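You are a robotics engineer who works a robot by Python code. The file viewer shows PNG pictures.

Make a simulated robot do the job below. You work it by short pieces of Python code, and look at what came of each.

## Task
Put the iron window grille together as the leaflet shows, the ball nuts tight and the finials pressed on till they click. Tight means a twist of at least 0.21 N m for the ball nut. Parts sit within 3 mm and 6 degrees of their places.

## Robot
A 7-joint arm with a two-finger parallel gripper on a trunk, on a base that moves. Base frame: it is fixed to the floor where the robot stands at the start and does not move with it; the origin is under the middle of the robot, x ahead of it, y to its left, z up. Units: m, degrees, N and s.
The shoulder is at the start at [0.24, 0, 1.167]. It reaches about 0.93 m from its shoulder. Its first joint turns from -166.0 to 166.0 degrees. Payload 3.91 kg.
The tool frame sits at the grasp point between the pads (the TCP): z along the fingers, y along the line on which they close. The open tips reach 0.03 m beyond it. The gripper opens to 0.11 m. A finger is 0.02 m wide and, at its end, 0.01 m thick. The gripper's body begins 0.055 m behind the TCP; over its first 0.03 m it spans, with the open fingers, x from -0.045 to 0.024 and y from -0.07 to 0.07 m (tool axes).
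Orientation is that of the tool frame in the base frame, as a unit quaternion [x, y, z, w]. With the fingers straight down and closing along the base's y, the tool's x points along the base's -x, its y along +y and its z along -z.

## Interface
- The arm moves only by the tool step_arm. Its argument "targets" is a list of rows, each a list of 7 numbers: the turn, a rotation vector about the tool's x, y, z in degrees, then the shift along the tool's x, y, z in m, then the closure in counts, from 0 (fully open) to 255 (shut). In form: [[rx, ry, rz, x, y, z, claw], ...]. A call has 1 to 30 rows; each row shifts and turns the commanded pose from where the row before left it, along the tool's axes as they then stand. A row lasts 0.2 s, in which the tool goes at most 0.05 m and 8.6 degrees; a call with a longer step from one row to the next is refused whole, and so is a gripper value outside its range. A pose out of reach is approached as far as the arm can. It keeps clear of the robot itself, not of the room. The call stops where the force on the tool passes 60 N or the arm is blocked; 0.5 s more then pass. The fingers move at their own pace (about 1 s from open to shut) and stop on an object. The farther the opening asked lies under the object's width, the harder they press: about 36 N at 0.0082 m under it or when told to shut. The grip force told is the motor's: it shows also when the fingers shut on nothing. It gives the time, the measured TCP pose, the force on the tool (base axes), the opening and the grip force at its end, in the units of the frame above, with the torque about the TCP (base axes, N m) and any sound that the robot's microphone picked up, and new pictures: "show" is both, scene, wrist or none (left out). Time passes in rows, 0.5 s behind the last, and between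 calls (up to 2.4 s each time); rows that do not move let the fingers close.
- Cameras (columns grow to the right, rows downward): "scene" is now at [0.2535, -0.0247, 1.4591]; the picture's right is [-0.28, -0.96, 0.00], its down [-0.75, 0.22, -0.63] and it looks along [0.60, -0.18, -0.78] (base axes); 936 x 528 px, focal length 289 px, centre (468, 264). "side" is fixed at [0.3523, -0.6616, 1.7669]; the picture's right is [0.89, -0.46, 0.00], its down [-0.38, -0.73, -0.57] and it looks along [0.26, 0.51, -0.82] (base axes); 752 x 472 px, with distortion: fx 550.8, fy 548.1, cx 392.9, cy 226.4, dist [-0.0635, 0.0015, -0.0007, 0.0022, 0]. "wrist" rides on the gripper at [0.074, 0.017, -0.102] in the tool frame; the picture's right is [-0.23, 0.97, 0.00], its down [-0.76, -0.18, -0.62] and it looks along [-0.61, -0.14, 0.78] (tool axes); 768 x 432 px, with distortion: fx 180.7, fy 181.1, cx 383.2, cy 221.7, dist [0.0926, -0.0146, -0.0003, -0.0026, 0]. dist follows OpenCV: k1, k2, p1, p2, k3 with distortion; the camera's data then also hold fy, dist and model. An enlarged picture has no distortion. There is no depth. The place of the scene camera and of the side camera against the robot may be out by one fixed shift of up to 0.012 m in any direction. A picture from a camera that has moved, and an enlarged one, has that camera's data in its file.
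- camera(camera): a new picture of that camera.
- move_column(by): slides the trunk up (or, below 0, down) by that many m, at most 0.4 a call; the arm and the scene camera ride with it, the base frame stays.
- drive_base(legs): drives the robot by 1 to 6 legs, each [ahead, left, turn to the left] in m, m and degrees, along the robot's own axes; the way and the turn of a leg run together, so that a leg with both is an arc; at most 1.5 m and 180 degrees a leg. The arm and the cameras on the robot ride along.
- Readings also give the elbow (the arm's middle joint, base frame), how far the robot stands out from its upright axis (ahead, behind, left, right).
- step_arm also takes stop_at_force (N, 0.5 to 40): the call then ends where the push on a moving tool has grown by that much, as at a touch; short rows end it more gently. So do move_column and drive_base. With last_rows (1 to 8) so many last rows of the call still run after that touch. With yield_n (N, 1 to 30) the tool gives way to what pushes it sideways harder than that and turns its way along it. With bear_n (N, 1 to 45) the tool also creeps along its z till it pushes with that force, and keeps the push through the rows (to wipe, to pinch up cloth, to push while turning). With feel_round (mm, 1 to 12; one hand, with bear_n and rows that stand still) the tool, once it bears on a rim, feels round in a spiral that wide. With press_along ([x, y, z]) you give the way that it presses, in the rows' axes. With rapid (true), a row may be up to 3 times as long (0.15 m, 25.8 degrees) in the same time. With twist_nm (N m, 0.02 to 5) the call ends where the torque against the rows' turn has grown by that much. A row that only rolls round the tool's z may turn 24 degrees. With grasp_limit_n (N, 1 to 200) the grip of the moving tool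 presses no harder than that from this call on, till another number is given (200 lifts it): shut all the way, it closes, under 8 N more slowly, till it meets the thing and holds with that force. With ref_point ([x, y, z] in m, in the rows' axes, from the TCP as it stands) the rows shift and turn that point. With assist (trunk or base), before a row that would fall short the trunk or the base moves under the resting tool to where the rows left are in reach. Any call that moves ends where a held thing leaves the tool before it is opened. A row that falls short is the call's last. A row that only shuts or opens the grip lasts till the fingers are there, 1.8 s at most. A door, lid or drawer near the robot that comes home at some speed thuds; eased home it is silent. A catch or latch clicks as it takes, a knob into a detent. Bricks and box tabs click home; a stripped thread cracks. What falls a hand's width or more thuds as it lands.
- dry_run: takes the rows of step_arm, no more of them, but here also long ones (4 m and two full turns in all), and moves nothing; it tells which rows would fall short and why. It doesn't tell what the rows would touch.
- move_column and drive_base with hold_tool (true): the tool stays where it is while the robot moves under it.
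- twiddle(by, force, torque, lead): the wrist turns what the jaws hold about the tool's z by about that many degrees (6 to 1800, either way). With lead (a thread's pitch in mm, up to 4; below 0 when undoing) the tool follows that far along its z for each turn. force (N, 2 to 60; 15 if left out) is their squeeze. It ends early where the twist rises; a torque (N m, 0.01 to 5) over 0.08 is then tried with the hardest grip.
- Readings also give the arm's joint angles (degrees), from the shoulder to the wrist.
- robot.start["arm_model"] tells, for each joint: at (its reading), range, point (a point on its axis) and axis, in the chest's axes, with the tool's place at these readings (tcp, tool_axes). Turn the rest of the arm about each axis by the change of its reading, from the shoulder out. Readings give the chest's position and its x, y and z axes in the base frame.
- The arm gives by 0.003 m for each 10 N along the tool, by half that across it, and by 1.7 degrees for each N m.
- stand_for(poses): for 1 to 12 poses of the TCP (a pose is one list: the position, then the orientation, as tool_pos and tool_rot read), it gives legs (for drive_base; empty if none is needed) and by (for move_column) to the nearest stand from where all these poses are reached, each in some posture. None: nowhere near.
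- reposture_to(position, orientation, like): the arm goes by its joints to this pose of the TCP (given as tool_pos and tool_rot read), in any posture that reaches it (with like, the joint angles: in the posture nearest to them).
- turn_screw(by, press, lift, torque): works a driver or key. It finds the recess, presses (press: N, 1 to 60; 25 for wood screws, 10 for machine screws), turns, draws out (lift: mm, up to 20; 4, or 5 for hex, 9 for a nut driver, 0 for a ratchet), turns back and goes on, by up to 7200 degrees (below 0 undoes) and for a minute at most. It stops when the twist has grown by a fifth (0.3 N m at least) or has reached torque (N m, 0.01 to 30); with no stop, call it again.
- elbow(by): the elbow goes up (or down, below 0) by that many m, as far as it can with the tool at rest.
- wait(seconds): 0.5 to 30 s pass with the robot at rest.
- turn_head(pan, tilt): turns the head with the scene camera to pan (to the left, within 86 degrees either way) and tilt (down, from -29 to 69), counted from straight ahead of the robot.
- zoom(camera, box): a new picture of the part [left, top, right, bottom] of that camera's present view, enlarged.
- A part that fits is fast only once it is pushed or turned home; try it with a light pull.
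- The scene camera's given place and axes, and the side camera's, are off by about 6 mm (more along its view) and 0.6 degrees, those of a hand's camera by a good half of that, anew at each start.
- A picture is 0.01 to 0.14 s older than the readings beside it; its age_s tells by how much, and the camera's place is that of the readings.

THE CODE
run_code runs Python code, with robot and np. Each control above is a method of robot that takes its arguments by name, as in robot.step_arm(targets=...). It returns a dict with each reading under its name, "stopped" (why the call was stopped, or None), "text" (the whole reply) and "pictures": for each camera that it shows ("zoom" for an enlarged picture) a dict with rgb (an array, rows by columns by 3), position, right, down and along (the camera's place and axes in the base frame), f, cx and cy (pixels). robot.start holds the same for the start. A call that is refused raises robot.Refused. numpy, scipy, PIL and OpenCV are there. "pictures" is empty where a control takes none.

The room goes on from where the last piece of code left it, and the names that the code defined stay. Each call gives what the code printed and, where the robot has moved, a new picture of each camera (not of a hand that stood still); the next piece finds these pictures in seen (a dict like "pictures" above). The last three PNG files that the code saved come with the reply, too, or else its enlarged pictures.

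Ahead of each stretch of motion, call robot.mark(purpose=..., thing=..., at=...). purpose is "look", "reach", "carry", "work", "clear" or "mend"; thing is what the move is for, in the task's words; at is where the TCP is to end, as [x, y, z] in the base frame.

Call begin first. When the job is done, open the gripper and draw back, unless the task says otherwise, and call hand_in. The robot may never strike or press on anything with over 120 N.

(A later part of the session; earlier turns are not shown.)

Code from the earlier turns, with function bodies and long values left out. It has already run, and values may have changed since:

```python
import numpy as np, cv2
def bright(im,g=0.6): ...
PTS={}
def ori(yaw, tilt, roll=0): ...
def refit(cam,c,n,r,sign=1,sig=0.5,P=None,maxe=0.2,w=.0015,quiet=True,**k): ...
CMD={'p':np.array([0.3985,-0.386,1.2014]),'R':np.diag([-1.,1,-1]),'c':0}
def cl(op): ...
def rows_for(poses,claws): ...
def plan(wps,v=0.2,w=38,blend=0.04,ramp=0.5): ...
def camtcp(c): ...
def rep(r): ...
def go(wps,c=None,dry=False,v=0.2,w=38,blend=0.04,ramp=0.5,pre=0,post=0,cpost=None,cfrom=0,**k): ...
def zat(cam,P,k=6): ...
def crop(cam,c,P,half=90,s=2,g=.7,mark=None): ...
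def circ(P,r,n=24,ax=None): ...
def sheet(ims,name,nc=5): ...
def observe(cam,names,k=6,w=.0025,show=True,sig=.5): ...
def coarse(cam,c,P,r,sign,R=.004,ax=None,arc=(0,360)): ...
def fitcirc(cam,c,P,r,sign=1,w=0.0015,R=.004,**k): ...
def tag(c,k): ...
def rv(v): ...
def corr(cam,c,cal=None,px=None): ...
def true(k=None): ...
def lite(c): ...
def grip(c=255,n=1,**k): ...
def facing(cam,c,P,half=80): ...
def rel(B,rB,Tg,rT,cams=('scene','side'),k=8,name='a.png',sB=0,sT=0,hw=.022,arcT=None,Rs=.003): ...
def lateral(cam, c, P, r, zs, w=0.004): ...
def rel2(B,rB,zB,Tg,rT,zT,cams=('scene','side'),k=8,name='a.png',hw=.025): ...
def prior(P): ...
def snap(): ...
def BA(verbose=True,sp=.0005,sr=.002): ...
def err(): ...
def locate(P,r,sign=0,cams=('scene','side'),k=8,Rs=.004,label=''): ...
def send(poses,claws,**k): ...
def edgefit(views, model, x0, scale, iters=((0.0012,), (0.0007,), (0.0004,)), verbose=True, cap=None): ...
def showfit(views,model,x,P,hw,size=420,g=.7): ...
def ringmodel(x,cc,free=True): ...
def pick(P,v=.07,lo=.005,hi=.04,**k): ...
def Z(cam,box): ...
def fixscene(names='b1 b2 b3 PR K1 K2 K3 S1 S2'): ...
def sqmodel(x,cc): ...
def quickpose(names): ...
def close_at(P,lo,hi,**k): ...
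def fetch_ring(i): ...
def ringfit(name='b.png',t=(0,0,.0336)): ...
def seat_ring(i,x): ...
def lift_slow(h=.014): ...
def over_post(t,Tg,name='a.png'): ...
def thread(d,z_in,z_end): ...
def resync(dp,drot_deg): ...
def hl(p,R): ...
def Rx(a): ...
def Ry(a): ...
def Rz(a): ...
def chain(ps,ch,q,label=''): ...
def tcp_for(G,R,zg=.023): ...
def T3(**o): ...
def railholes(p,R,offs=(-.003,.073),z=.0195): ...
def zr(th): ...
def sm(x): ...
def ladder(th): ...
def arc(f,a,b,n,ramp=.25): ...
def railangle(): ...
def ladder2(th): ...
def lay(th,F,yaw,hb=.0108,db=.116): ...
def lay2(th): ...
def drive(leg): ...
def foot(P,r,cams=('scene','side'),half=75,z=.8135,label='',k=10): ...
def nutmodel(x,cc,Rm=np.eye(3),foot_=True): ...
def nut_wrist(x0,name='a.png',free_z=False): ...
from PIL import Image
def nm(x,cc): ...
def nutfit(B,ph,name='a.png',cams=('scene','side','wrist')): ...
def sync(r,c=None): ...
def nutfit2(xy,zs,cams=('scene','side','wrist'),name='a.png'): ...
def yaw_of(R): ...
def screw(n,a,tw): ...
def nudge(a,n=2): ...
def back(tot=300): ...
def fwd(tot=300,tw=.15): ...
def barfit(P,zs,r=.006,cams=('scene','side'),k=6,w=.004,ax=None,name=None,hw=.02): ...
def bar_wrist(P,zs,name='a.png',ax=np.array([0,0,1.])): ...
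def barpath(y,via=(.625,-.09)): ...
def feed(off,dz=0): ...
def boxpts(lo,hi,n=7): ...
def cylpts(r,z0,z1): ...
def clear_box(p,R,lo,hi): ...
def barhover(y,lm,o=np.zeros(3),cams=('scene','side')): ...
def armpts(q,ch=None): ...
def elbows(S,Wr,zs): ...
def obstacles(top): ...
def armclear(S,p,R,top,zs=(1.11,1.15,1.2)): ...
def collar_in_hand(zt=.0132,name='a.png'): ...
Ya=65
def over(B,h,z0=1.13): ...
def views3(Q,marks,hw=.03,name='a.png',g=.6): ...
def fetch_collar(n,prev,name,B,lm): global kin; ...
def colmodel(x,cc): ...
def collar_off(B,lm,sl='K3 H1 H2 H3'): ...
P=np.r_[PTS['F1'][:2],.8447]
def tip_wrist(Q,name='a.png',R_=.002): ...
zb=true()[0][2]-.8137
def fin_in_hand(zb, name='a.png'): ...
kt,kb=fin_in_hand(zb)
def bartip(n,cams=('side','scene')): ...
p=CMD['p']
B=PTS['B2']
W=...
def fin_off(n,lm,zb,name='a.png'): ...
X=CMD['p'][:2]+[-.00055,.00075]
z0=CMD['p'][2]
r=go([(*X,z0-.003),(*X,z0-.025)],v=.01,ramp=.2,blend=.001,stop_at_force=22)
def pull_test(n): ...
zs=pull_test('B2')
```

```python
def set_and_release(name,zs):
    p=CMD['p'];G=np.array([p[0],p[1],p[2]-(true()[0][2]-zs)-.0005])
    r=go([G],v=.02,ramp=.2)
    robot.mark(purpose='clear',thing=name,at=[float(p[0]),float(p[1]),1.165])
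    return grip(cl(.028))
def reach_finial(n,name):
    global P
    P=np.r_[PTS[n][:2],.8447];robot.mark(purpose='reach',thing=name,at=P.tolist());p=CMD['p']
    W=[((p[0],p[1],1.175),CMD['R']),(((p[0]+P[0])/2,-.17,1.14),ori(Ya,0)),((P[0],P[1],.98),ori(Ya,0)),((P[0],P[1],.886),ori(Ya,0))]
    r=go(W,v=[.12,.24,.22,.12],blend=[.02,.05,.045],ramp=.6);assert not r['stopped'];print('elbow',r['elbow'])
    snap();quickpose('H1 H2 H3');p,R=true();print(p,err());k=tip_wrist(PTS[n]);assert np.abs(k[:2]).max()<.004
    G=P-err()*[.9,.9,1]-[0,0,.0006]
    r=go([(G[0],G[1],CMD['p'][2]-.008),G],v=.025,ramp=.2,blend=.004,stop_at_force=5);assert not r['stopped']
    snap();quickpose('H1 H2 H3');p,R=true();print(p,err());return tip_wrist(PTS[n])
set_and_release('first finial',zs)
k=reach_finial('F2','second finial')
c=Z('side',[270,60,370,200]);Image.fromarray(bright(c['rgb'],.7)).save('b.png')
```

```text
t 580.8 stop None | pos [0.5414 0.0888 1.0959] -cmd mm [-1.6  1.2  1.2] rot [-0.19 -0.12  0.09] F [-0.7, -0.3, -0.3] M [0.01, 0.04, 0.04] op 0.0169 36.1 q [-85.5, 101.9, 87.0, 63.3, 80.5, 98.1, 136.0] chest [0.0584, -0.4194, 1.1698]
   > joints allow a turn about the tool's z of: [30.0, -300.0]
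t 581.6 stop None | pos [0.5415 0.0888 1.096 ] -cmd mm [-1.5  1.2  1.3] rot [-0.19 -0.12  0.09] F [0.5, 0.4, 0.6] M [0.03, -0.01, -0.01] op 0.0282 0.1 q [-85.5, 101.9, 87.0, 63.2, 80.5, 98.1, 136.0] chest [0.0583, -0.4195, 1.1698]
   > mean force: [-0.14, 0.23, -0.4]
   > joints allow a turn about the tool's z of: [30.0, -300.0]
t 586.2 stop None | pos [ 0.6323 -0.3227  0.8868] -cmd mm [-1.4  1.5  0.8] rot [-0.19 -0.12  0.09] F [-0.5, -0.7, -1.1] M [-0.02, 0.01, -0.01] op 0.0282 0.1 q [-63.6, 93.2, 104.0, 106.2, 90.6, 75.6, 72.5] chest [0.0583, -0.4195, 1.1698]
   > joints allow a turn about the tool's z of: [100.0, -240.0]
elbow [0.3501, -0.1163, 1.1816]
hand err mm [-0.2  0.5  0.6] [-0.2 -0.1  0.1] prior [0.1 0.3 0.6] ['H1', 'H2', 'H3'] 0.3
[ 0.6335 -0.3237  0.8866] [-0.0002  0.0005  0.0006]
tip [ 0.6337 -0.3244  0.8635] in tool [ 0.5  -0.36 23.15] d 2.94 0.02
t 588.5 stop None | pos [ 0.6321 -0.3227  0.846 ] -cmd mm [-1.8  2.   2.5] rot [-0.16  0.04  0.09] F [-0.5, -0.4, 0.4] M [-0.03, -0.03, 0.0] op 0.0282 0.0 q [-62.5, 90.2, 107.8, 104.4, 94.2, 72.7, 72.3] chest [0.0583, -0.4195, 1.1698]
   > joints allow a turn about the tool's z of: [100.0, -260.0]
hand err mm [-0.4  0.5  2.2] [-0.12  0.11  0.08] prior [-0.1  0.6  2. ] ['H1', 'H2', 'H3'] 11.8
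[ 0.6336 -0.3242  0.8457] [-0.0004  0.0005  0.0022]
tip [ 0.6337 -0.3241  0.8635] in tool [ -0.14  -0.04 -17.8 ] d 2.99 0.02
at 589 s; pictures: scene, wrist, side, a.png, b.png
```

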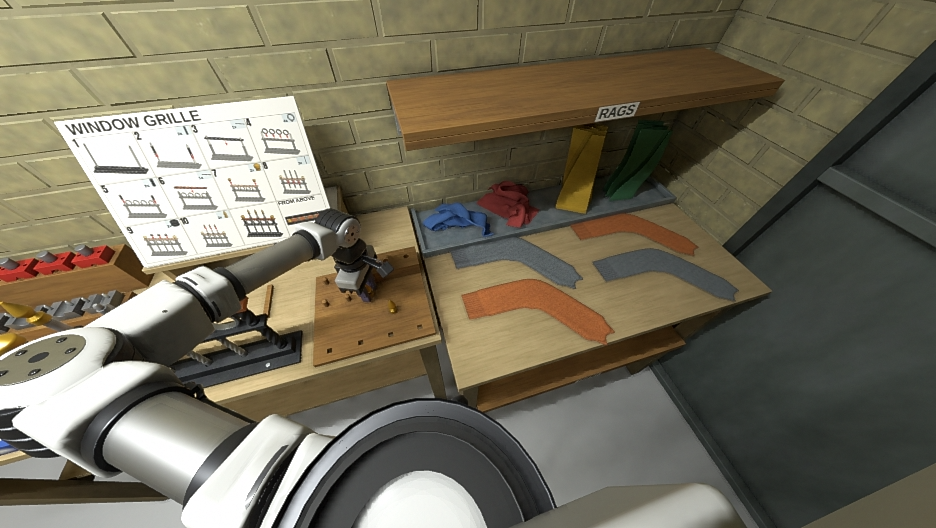

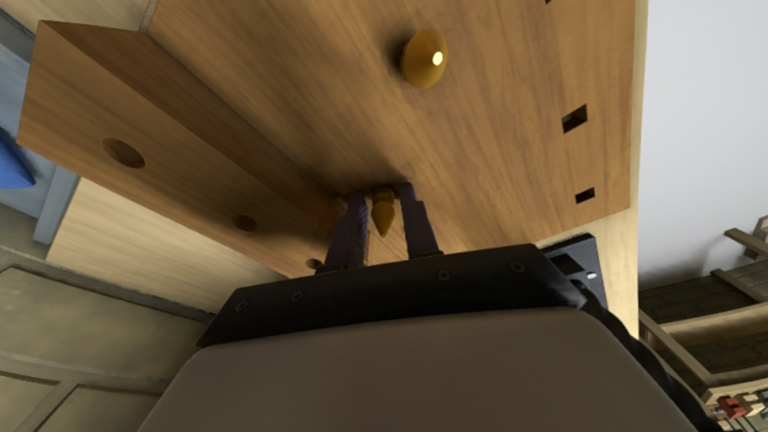

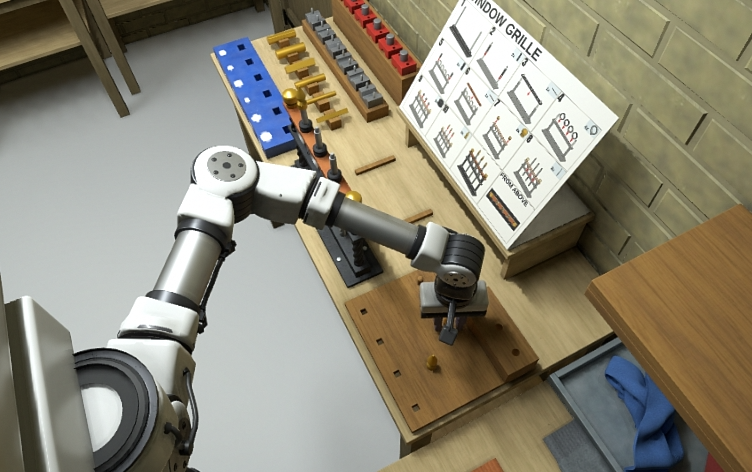

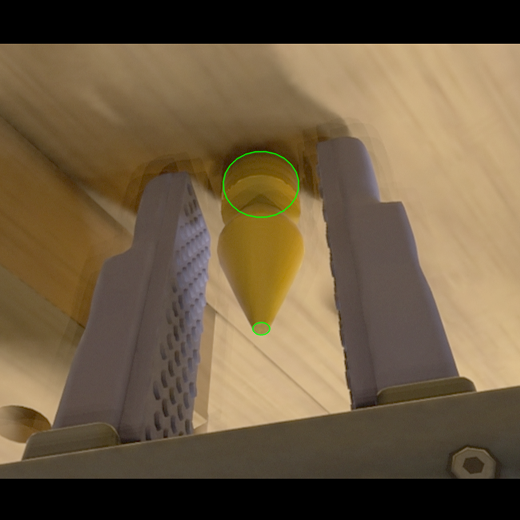

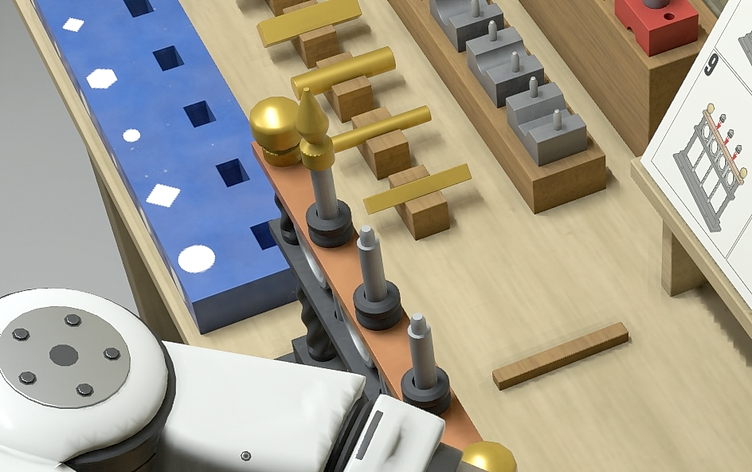

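```python
def take_finial(name,B):
    global zb,kt,kb
    zb=true()[0][2]-.8137
    r=grip(255,n=2);assert .013<r['opening']<.021
    robot.mark(purpose='carry',thing=name,at=[float(B[0]),float(B[1]),1.096])
    r=go([CMD['p']+[0,0,.035]],v=.025,ramp=.3,stop_at_force=10)
    snap();kt,kb=fin_in_hand(zb)
take_finial('second finial',PTS['B4'])
fixscene('H1 H2 H3')
for n in['B4','B6']: bartip(n,('side',))
```

```text
t 589.5 stop None | pos [ 0.6321 -0.3228  0.846 ] -cmd mm [-1.8  1.9  2.5] rot [-0.16  0.04  0.09] F [0.3, 0.3, 0.8] M [0.01, 0.0, 0.0] op 0.0167 35.8 q [-62.5, 90.2, 107.8, 104.4, 94.2, 72.7, 72.3] chest [0.0583, -0.4195, 1.1698]
   > mean force: [-0.02, 0.03, -0.02]
   > joints allow a turn about the tool's z of: [100.0, -260.0]
t 591.7 stop None | pos [ 0.6321 -0.3227  0.8822] -cmd mm [-1.8  2.   3.7] rot [-0.16  0.04  0.09] F [0.3, -0.4, -0.6] M [-0.02, 0.02, 0.0] op 0.0167 35.5 q [-63.4, 93.0, 104.8, 106.1, 91.1, 74.9, 72.3] chest [0.0583, -0.4195, 1.1698]
   > joints allow a turn about the tool's z of: [100.0, -240.0]
fit [ 0.6339 -0.3244] med 0.06 mm 34
tip in tool [ -0.14  -0.05 -17.83] d 3.00 foot in tool [-0.49 -0.07 31.97]
scene shift [ 0.03 -0.09  0.02] ['H3'] 0.0
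B4 side [0.5438 0.0165 1.0744] 4.8 0.03 True
B6 side [ 0.5429 -0.0532  1.0744] 4.9 0.02 True
at 592 s; pictures: scene, wrist, side, a.png
```

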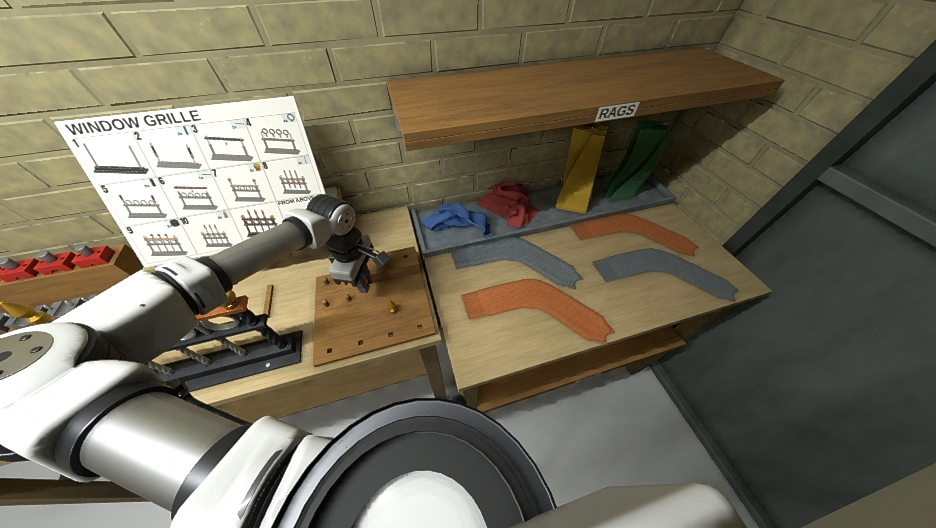

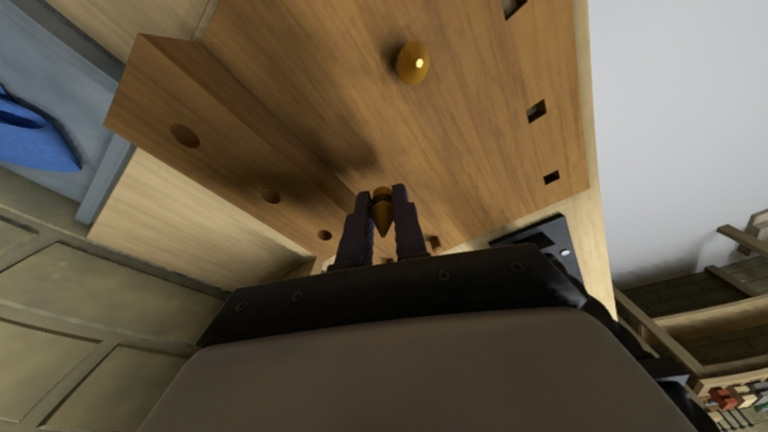

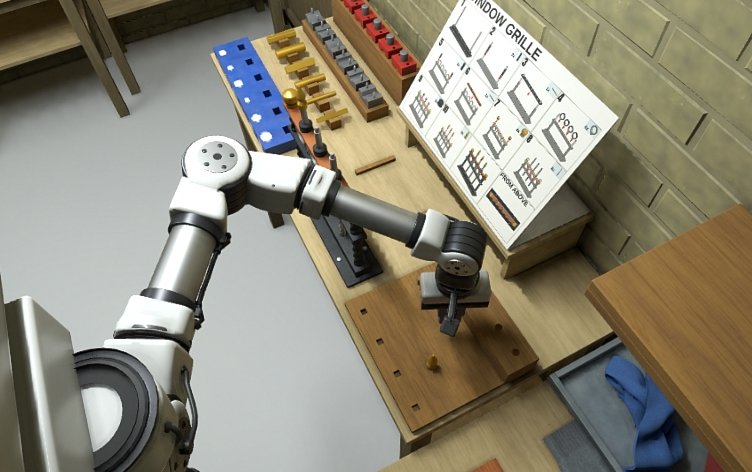

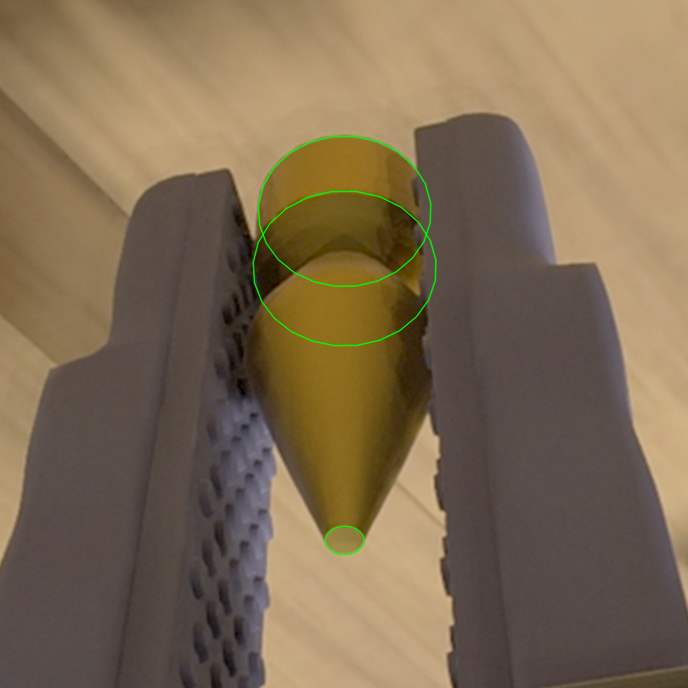

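```python
p=CMD['p'];B=PTS['B4']
W=[((p[0]-.008,p[1]+.015,1.0),ori(Ya,0)),((.575,-.13,1.13),ori(Ya,0)),((B[0],B[1],1.13),ori(Ya,0)),((B[0],B[1],1.1095),ori(Ya,0))]
r=go(W,v=[.14,.16,.16,.05],w=42,blend=[.05,.05,.015],ramp=.7);assert not r['stopped']
d=fin_off('B4','B6',zb)
```

```text
t 596.5 stop None | pos [0.5429 0.0186 1.1113] -cmd mm [-0.9  2.1  1.8] rot [-0.16  0.04  0.09] F [-0.5, 0.2, -0.4] M [0.03, 0.02, -0.02] op 0.0167 36.4 q [-89.7, 103.9, 84.6, 79.1, 77.1, 97.9, 123.9] chest [0.0584, -0.4195, 1.1698]
   > joints allow a turn about the tool's z of: [50.0, -140.0]
scene shift [ 0.06 -0.03  0.11] ['H1', 'H2', 'H3'] 0.1
hand err mm [0.3 0.6 1.2] [-0.16  0.03  0.07] prior [0.8 1.  1.3] ['B6'] 0.1
fit [0.5444 0.0174] med 0.10 mm 34
tip in tool [ -0.16  -0.04 -17.83] d 2.99 foot in tool [-0.52 -0.12 31.97]
foot by hand [0.5444 0.0174 1.0787] off mm [0.61 0.91 4.32]
fit [0.5444 0.0176] med 0.09 mm 32
side foot off [0.63 1.09]
side bar lateral 0.00 d 11.9 [-0.96  0.28] foot-bar lateral -0.30
fit [0.5448 0.0171] med 0.13 mm 34
scene foot off [0.94 0.62]
scene bar lateral -0.10 d 11.9 [-0.79  0.62] foot-bar lateral -0.26
wrist bar lateral 0.25 d 12.1 [-0.78  0.62] foot-bar lateral -0.17
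at 596 s; pictures: scene, wrist, side, b.png, a.png
```

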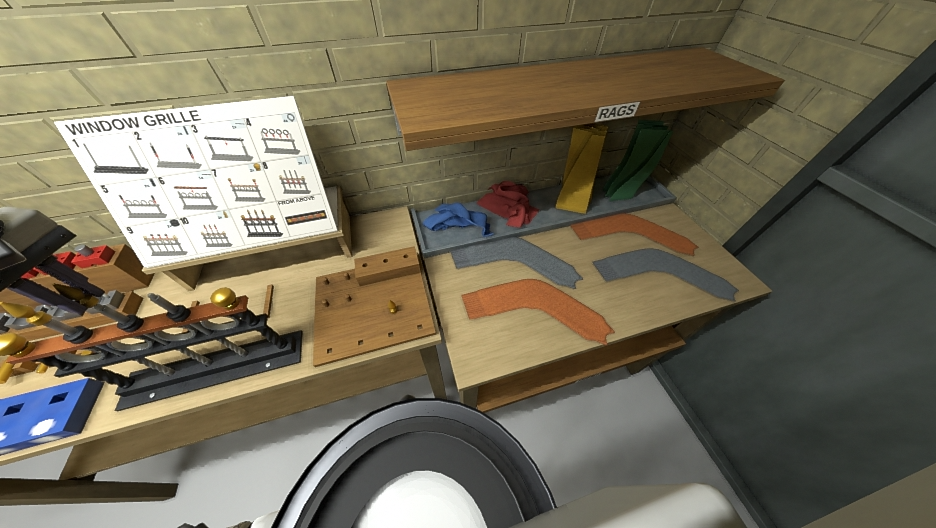

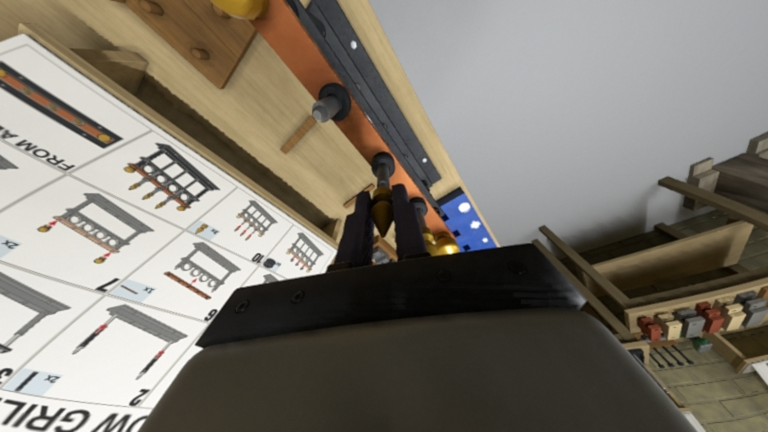

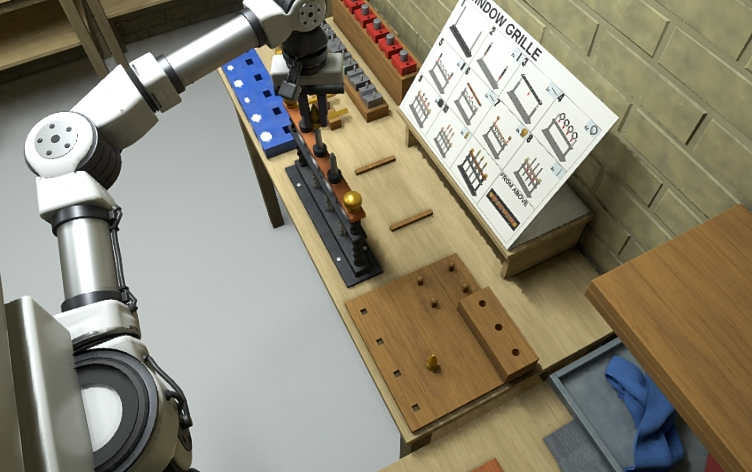

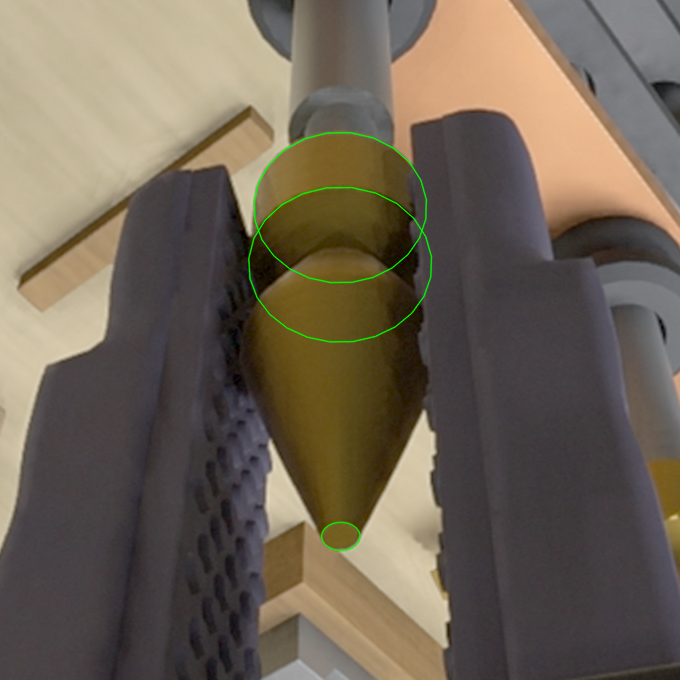

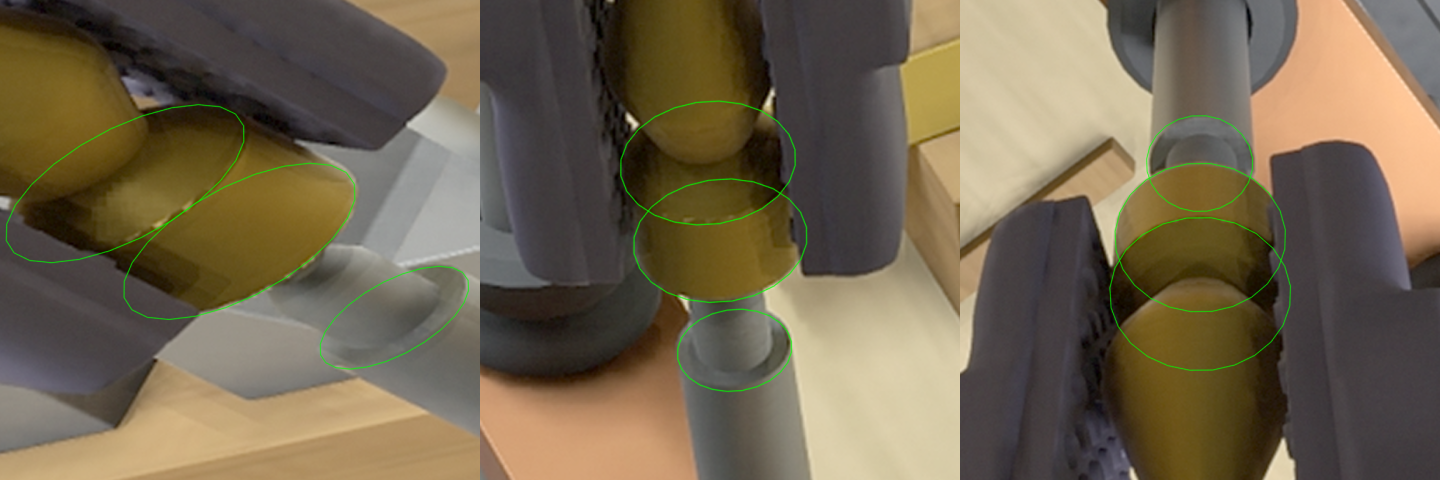

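```python
def press(name,n,corr_,lm):
    B=PTS[n];robot.mark(purpose='work',thing=name,at=[float(B[0]),float(B[1]),1.096])
    X=CMD['p'][:2]+corr_;z0=CMD['p'][2]
    r=go([(*X,z0-.003),(*X,z0-.025)],v=.01,ramp=.2,blend=.001,stop_at_force=22)
    d=fin_off(n,lm,zb);return r,d
r,d=press('second finial','B4',np.array([-.0005,-.0005]),'B6')
if 'snap' in r['text'] and d[2]<-.009: zs=pull_test('B4')
```

```text
t 599.6 stop None | pos [0.5418 0.0167 1.0959] -cmd mm [-1.5  0.7 11.4] rot [ 0.12 -0.19  0.09] F [-0.4, -0.4, 19.8] M [0.0, 0.0, 0.02] op 0.0167 36.4 q [-90.3, 102.7, 85.4, 80.5, 78.2, 96.3, 123.3] chest [0.0581, -0.4207, 1.1711]
   > joints allow a turn about the tool's z of: [50.0, -170.0]
   > heard: snap
scene shift [ 0.02 -0.01  0.08] ['H1', 'H2', 'H3'] 0.1
hand err mm [-0.6  0.5 11.4] [ 0.17 -0.25  0.14] prior [-0.2  0.  11.6] ['B6'] 0.1
fit [0.5433 0.0173] med 0.10 mm 33
tip in tool [ -0.96  -0.2  -17.82] d 3.00 foot in tool [-0.8  -0.16 31.98]
foot by hand [0.5433 0.0173 1.0639] off mm [ -0.5    0.77 -10.46]
fit [0.5434 0.0179] med 0.08 mm 33
side foot off [-0.41  1.44]
side bar lateral 0.70 d 11.9 [-0.96  0.28] foot-bar lateral 0.10
fit [0.5443 0.0176] med 0.12 mm 34
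scene foot off [0.45 1.11]
scene bar lateral 0.55 d 11.9 [-0.78  0.62] foot-bar lateral -0.21
wrist bar lateral 0.80 d 12.1 [-0.78  0.63] foot-bar lateral 0.07
t 601.3 stop None | pos [0.5415 0.0168 1.0988] -cmd mm [-1.8  0.8  0.7] rot [-0.16  0.04 -0.  ] F [-0.1, 0.3, -2.6] M [0.05, 0.0, 0.04] op 0.0167 35.9 q [-90.2, 103.1, 85.2, 80.3, 77.8, 96.9, 123.4] chest [0.0597, -0.4193, 1.1705]
   > mean force: [-0.17, 0.31, -2.93]
   > joints allow a turn about the tool's z of: [50.0, -150.0]
hand err mm [-0.3  0.5  0.2] [-0.1   0.04  0.05] prior [-0.  -0.2  0.3] ['B6'] 0.1
rise mm 2.4 mean force [-0.17, 0.31, -2.93]
at 601 s; pictures: scene, wrist, side, b.png, a.png
```

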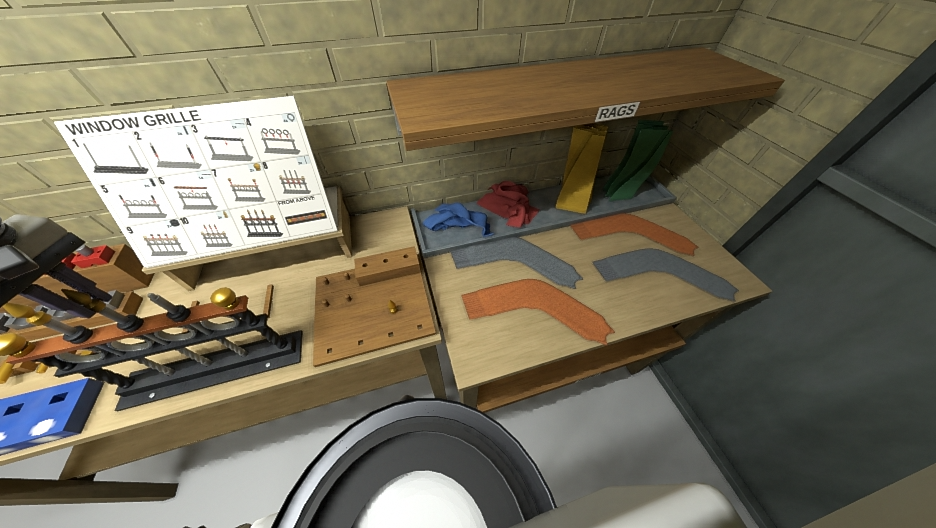

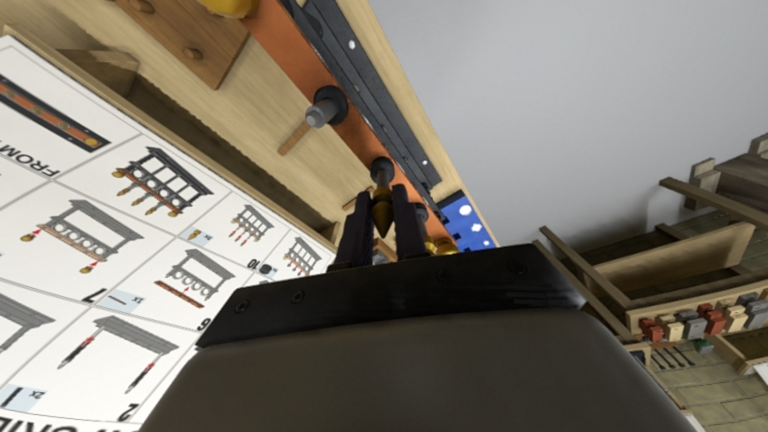

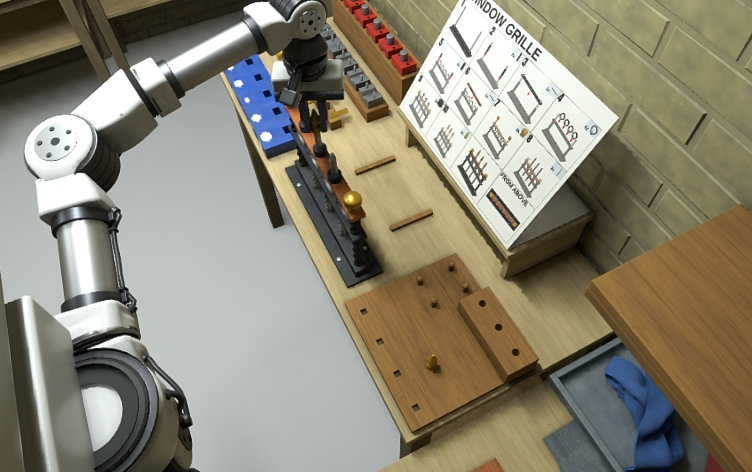

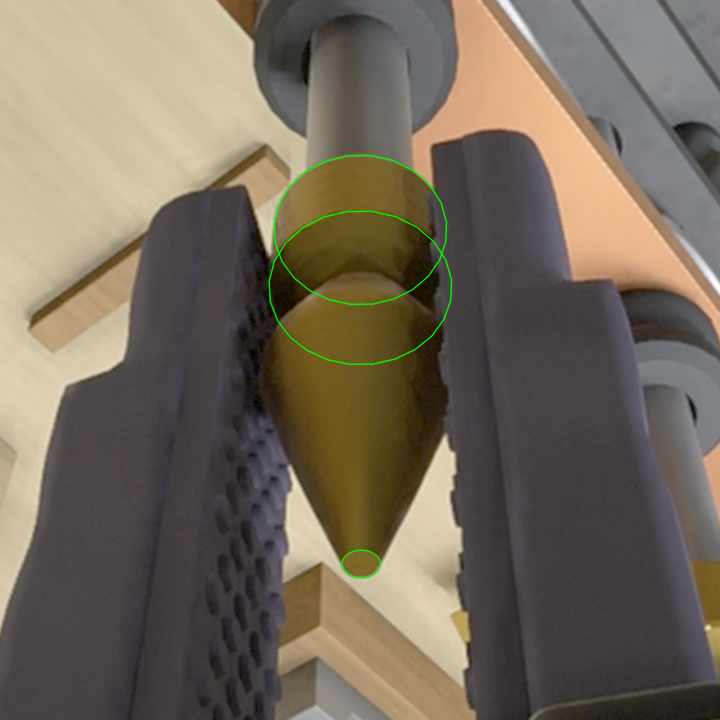

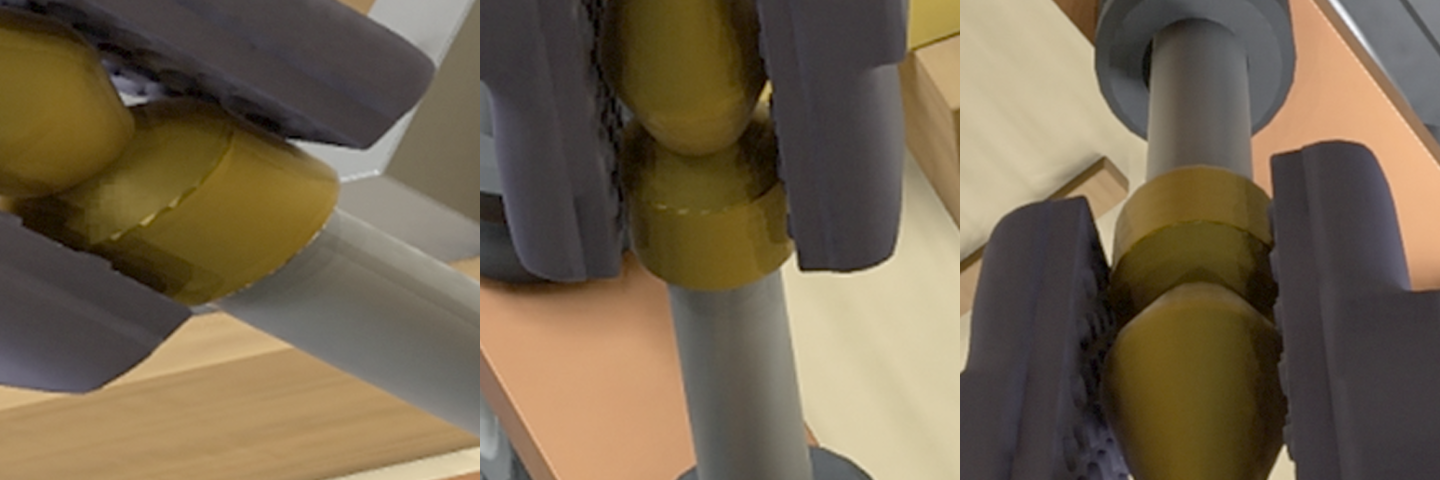

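```python
set_and_release('second finial',zs)
k=reach_finial('F3','third finial')
c=Z('side',[270,60,370,200]);Image.fromarray(bright(c['rgb'],.7)).save('b.png')
```

```text
t 602.2 stop None | pos [0.5413 0.0175 1.0973] -cmd mm [-2.   1.5  2.1] rot [ 0.06 -0.1   0.25] F [1.0, 0.5, -2.9] M [0.13, -0.14, 0.03] op 0.0167 35.9 q [-90.6, 102.8, 85.2, 80.8, 78.0, 96.5, 123.3] chest [0.0597, -0.4193, 1.1705]
   > joints allow a turn about the tool's z of: [50.0, -150.0]
t 603.6 stop None | pos [0.5408 0.0177 1.0979] -cmd mm [-2.5  1.7  2.7] rot [-0.16  0.04 -0.07] F [0.4, -0.7, 0.1] M [0.02, 0.0, 0.02] op 0.0277 0.0 q [-90.3, 102.9, 85.2, 80.4, 77.8, 96.7, 123.4] chest [0.0595, -0.4194, 1.1705]
   > mean force: [0.06, 0.17, -0.73]
   > joints allow a turn about the tool's z of: [50.0, -150.0]
t 608.1 stop None | pos [ 0.5696 -0.3754  0.8877] -cmd mm [0.1 0.8 1.7] rot [-0.16  0.04 -0.07] F [-0.2, 0.4, 0.2] M [-0.01, -0.01, -0.01] op 0.0277 0.1 q [-64.4, 96.4, 106.0, 120.5, 92.6, 72.9, 59.2] chest [0.0595, -0.4194, 1.1705]
   > joints allow a turn about the tool's z of: [110.0, -230.0]
elbow [0.3439, -0.1121, 1.1983]
hand err mm [ 1.1 -0.   1.8] [-0.1  -0.04 -0.01] prior [ 1.1 -0.4  1.5] ['H2', 'H3'] 0.2
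[ 0.5707 -0.3763  0.8878] [ 0.0011 -0.      0.0018]
tip [ 0.5698 -0.376   0.8636] in tool [ 0.13  0.94 24.22] d 2.98 0.02
t 610.4 stop None | pos [ 0.5664 -0.3756  0.8433] -cmd mm [-2.1  0.6  1. ] rot [-0.16  0.04 -0.07] F [0.1, 0.7, 0.4] M [0.0, 0.0, -0.02] op 0.0277 0.0 q [-63.3, 93.0, 111.2, 119.0, 97.8, 69.9, 58.3] chest [0.0595, -0.4194, 1.1705]
   > joints allow a turn about the tool's z of: [110.0, -250.0]
hand err mm [-0.7  0.3  1.2] [-0.09 -0.05  0.01] prior [-0.8  0.1  0.9] ['H3'] 0.1
[ 0.5679 -0.376   0.8435] [-0.0007  0.0003  0.0012]
tip [ 0.5698 -0.3762  0.8636] in tool [ -0.61  -1.84 -20.06] d 2.99 0.02
at 610 s; pictures: scene, wrist, side, a.png, b.png
```

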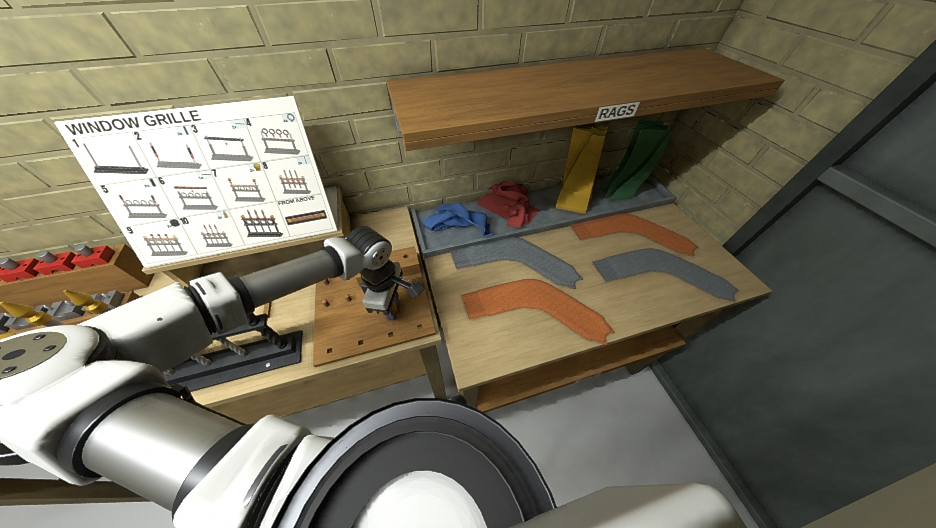

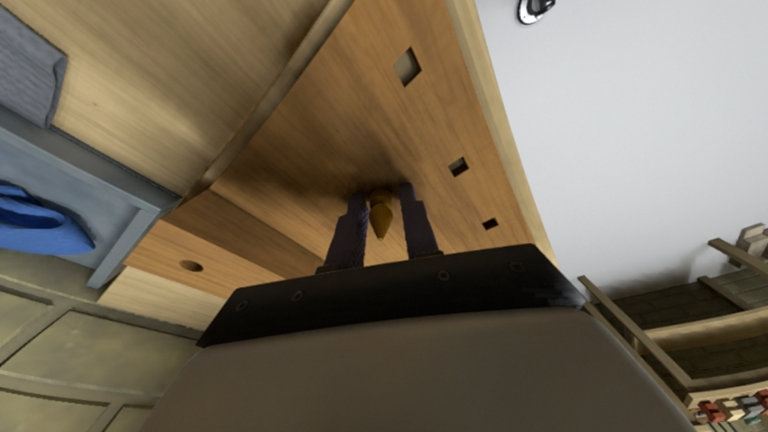

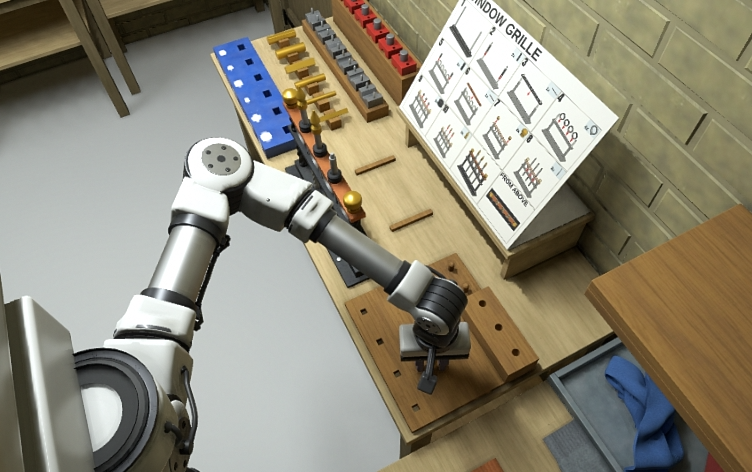

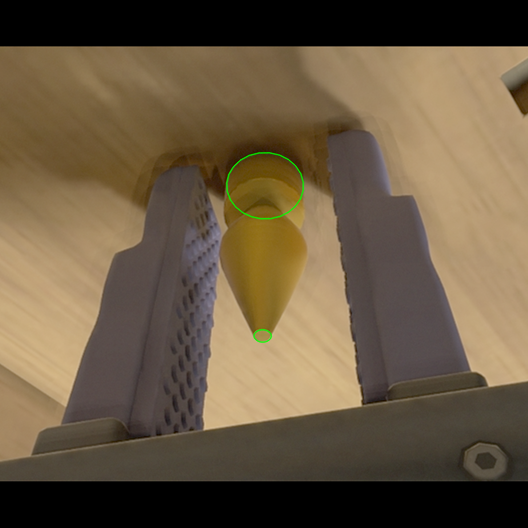

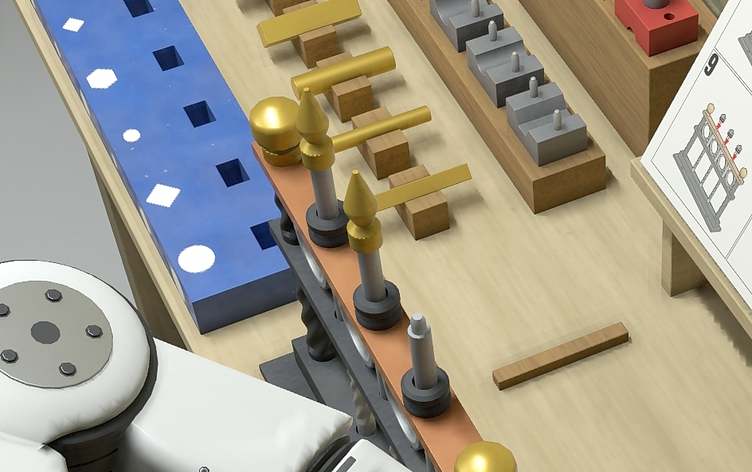

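```python
G=CMD['p']+[.0015,-.0002,.0003]
r=send([(G,CMD['R'])]*3,[CMD['c'],255,255]);assert .013<r['opening']<.021
snap();quickpose('H1 H2 H3');zb=true()[0][2]-.8137;print(zb)
robot.mark(purpose='carry',thing='third finial',at=[.5429,-.0532,1.094])
r=go([CMD['p']+[0,0,.035]],v=.025,ramp=.3,stop_at_force=10)
snap();kt,kb=fin_in_hand(zb);bartip('B6',('side',))
```

```text
t 611.5 stop None | pos [ 0.5668 -0.3746  0.8438] -cmd mm [-3.2  1.8  1.2] rot [-0.16  0.04 -0.07] F [0.0, -0.1, -0.1] M [-0.02, -0.01, 0.03] op 0.0171 35.9 q [-63.2, 93.0, 111.1, 118.7, 97.7, 70.0, 58.5] chest [0.0595, -0.4194, 1.1705]
   > mean force: [0.01, 0.54, 0.17]
   > joints allow a turn about the tool's z of: [110.0, -250.0]
hand err mm [-1.2  0.3  1.3] [-0.16  0.01  0.05] prior [-1.3 -0.1  1. ] ['H3'] 0.1
0.030186745345949006
t 613.7 stop None | pos [ 0.5692 -0.3744  0.881 ] -cmd mm [-0.8  2.   3.4] rot [-0.19 -0.12 -0.07] F [0.1, 0.3, 2.5] M [0.01, 0.03, 0.02] op 0.0085 35.6 q [-64.2, 96.1, 107.1, 120.2, 93.4, 72.0, 59.1] chest [0.0593, -0.4193, 1.1706]
   > joints allow a turn about the tool's z of: [110.0, -230.0]
fit [ 0.5701 -0.3763] med 0.18 mm 34
tip in tool [ -0.58   1.09 -19.62] d 4.04 foot in tool [ 0.2   0.89 30.18]
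B6 side [ 0.5429 -0.0532  1.0744] 4.9 0.02 True
at 614 s; pictures: scene, wrist, side, a.png
```

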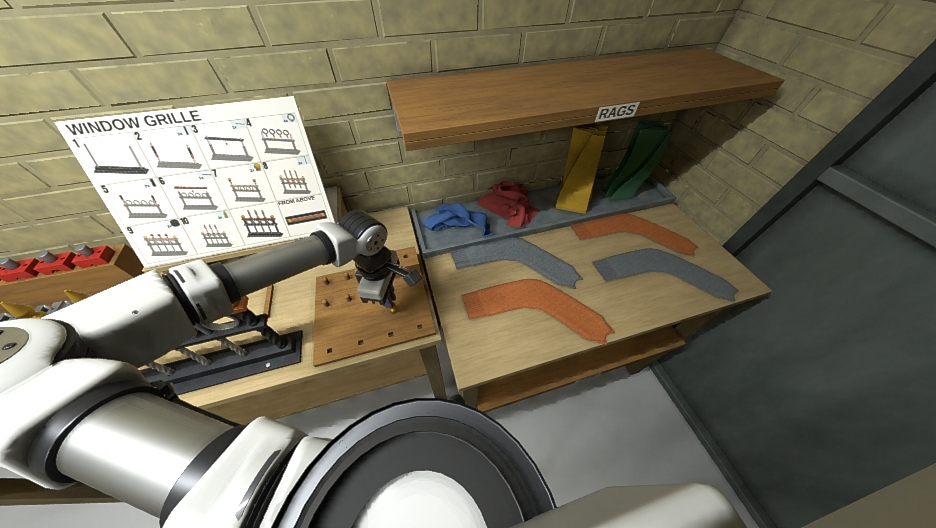

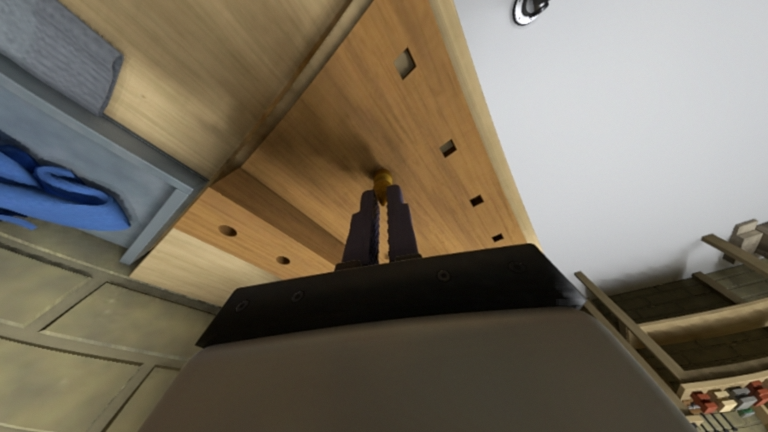

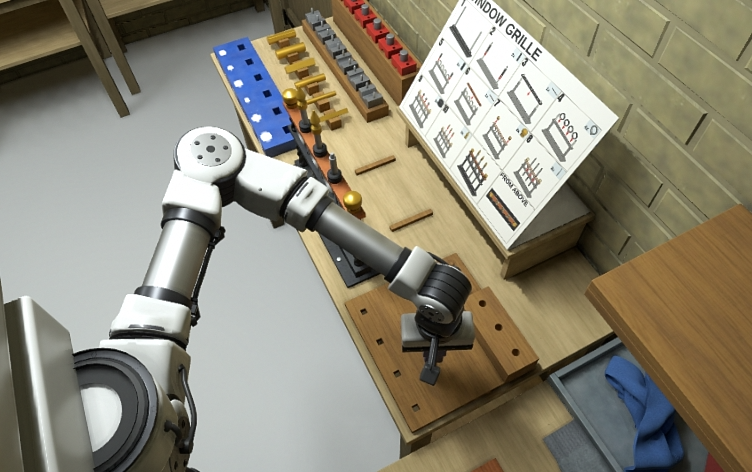

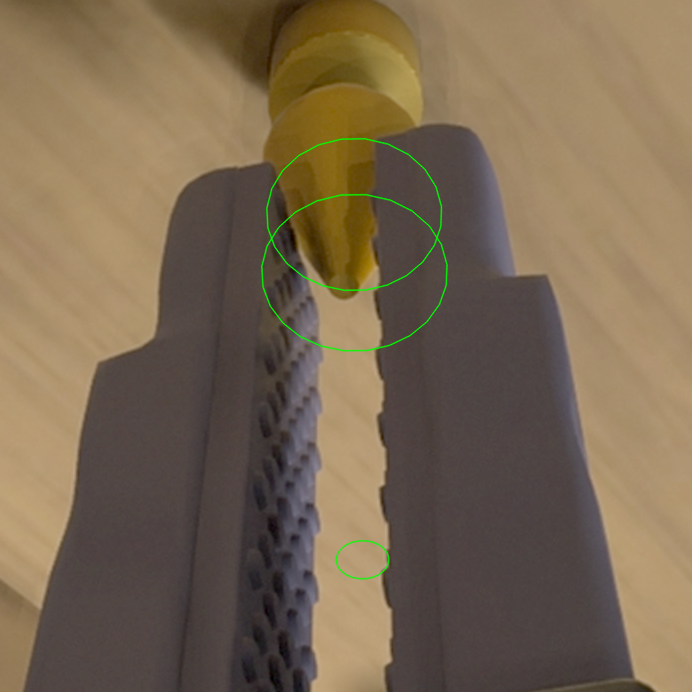

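```python
fixscene('H2 H3');quickpose('H2 H3');p,R=true();print(p,err())
Q=PTS['F3'].copy();c=zat('wrist',Q,6)
Pt,rf,e,uv=fitcirc('wrist',c,Q,.0015,0,R=.0015,w=.0006);print('tip',Pt,rf*2000,e)
Fb=Q-[0,0,.0499]
for cam in ['scene','wrist']:
    c=zat(cam,Fb,8 if cam=='scene' else 6)
    def m(x,cc):
        d=cc['position']-Fb;a0=np.round(np.arctan2(d[1],d[0]),2);P=[];Tn=[]
        for z,rr in((0,.009),(.011,.009)):
            for a in a0+np.linspace(-.8,.8,16): P.append([x[0]+rr*np.cos(a),x[1]+rr*np.sin(a),Fb[2]+z]);Tn.append([-np.sin(a),np.cos(a),0])
        return np.array(P),np.array(Tn)
    x=edgefit([(cam,c)],m,Fb[:2],[.001,.001],iters=((.0015,),(.0007,),(.0004,)))
F=np.r_[x,Fb[2]];views3(F+[0,0,.02],circ(F,.009)+circ(F+[0,0,.011],.009)+circ(Pt,.0015),hw=.035)
```

```text
scene shift [0.08 0.05 0.07] ['H3'] 0.0
hand err mm [0.6 0.7 2.6] [-0.1  -0.14  0.06] prior [ 0.9 -0.   2.6] ['H2', 'H3'] 0.4
[ 0.5706 -0.3757  0.8802] [0.0006 0.0007 0.0026]
tip [ 0.5703 -0.3765  0.8636] 2.9506301834065454 0.02196266472468714
fit [ 0.5704 -0.3761] med 0.10 mm 34
fit [ 0.5706 -0.376 ] med 0.08 mm 34
at 614 s; pictures: a.png
```

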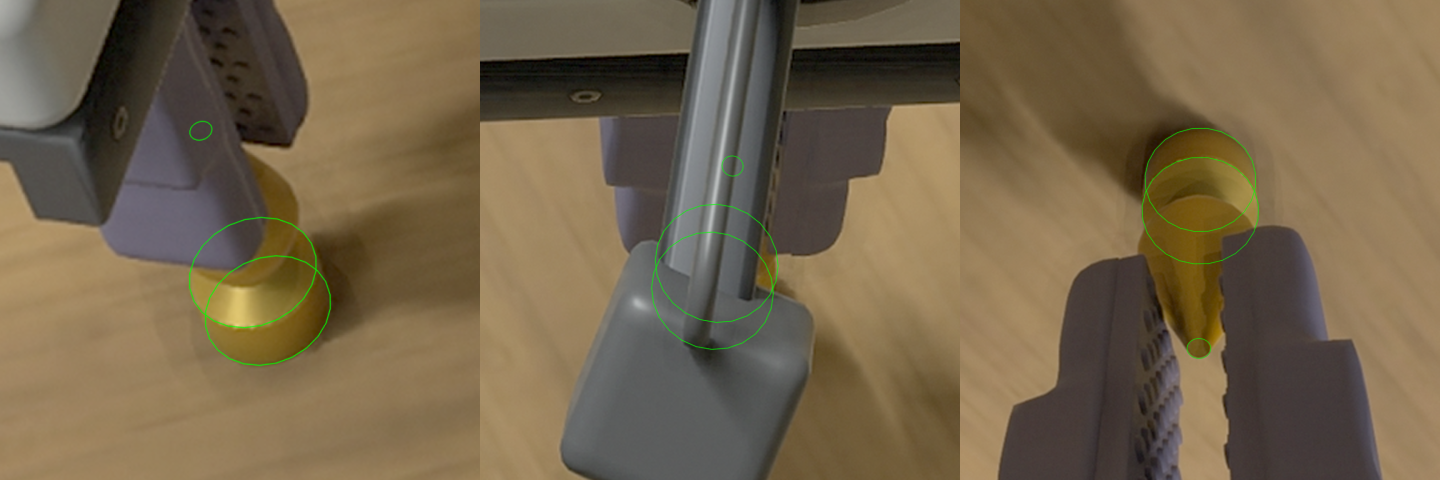

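```python
PTS['F3']=np.array([.5705,-.3761,.8636]);P=np.r_[PTS['F3'][:2],.8447]
robot.mark(purpose='mend',thing='third finial',at=P.tolist())
r=grip(cl(.028))
G=P-np.array([-.0002,.0004,.0013])
r=go([(G[0],G[1],CMD['p'][2]-.008),G],v=.025,ramp=.2,blend=.004,stop_at_force=5);assert not r['stopped']
snap();quickpose('H2 H3');p,R=true();print(p,err());k=tip_wrist(PTS['F3'])
```

```text
t 614.4 stop None | pos [ 0.5684 -0.3748  0.8785] -cmd mm [-1.6  1.6  0.9] rot [-0.03  0.25 -0.  ] F [-0.5, -0.1, 0.0] M [-0.03, 0.01, 0.01] op 0.0273 0.0 q [-64.0, 96.0, 107.3, 120.1, 93.3, 72.1, 59.2] chest [0.0597, -0.4194, 1.1704]
   > mean force: [0.43, 0.69, 2.18]
   > joints allow a turn about the tool's z of: [110.0, -230.0]
t 616.5 stop None | pos [ 0.5677 -0.3747  0.845 ] -cmd mm [-3.   1.8  1.6] rot [-0.03  0.25  0.09] F [0.5, 0.3, 0.6] M [0.01, -0.01, -0.01] op 0.0273 0.0 q [-62.9, 93.4, 111.2, 118.5, 97.3, 69.8, 58.6] chest [0.0595, -0.4194, 1.1705]
   > joints allow a turn about the tool's z of: [110.0, -250.0]
hand err mm [-0.8  0.2  1.2] [-0.05  0.17  0.07] prior [-0.9 -0.1  1. ] ['H3'] 0.1
[ 0.5699 -0.3763  0.8446] [-0.0008  0.0002  0.0012]
tip [ 0.5701 -0.376   0.8636] in tool [ -0.33   0.01 -19.01] d 3.00 0.02
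at 617 s; pictures: scene, wrist, side, a.png
```

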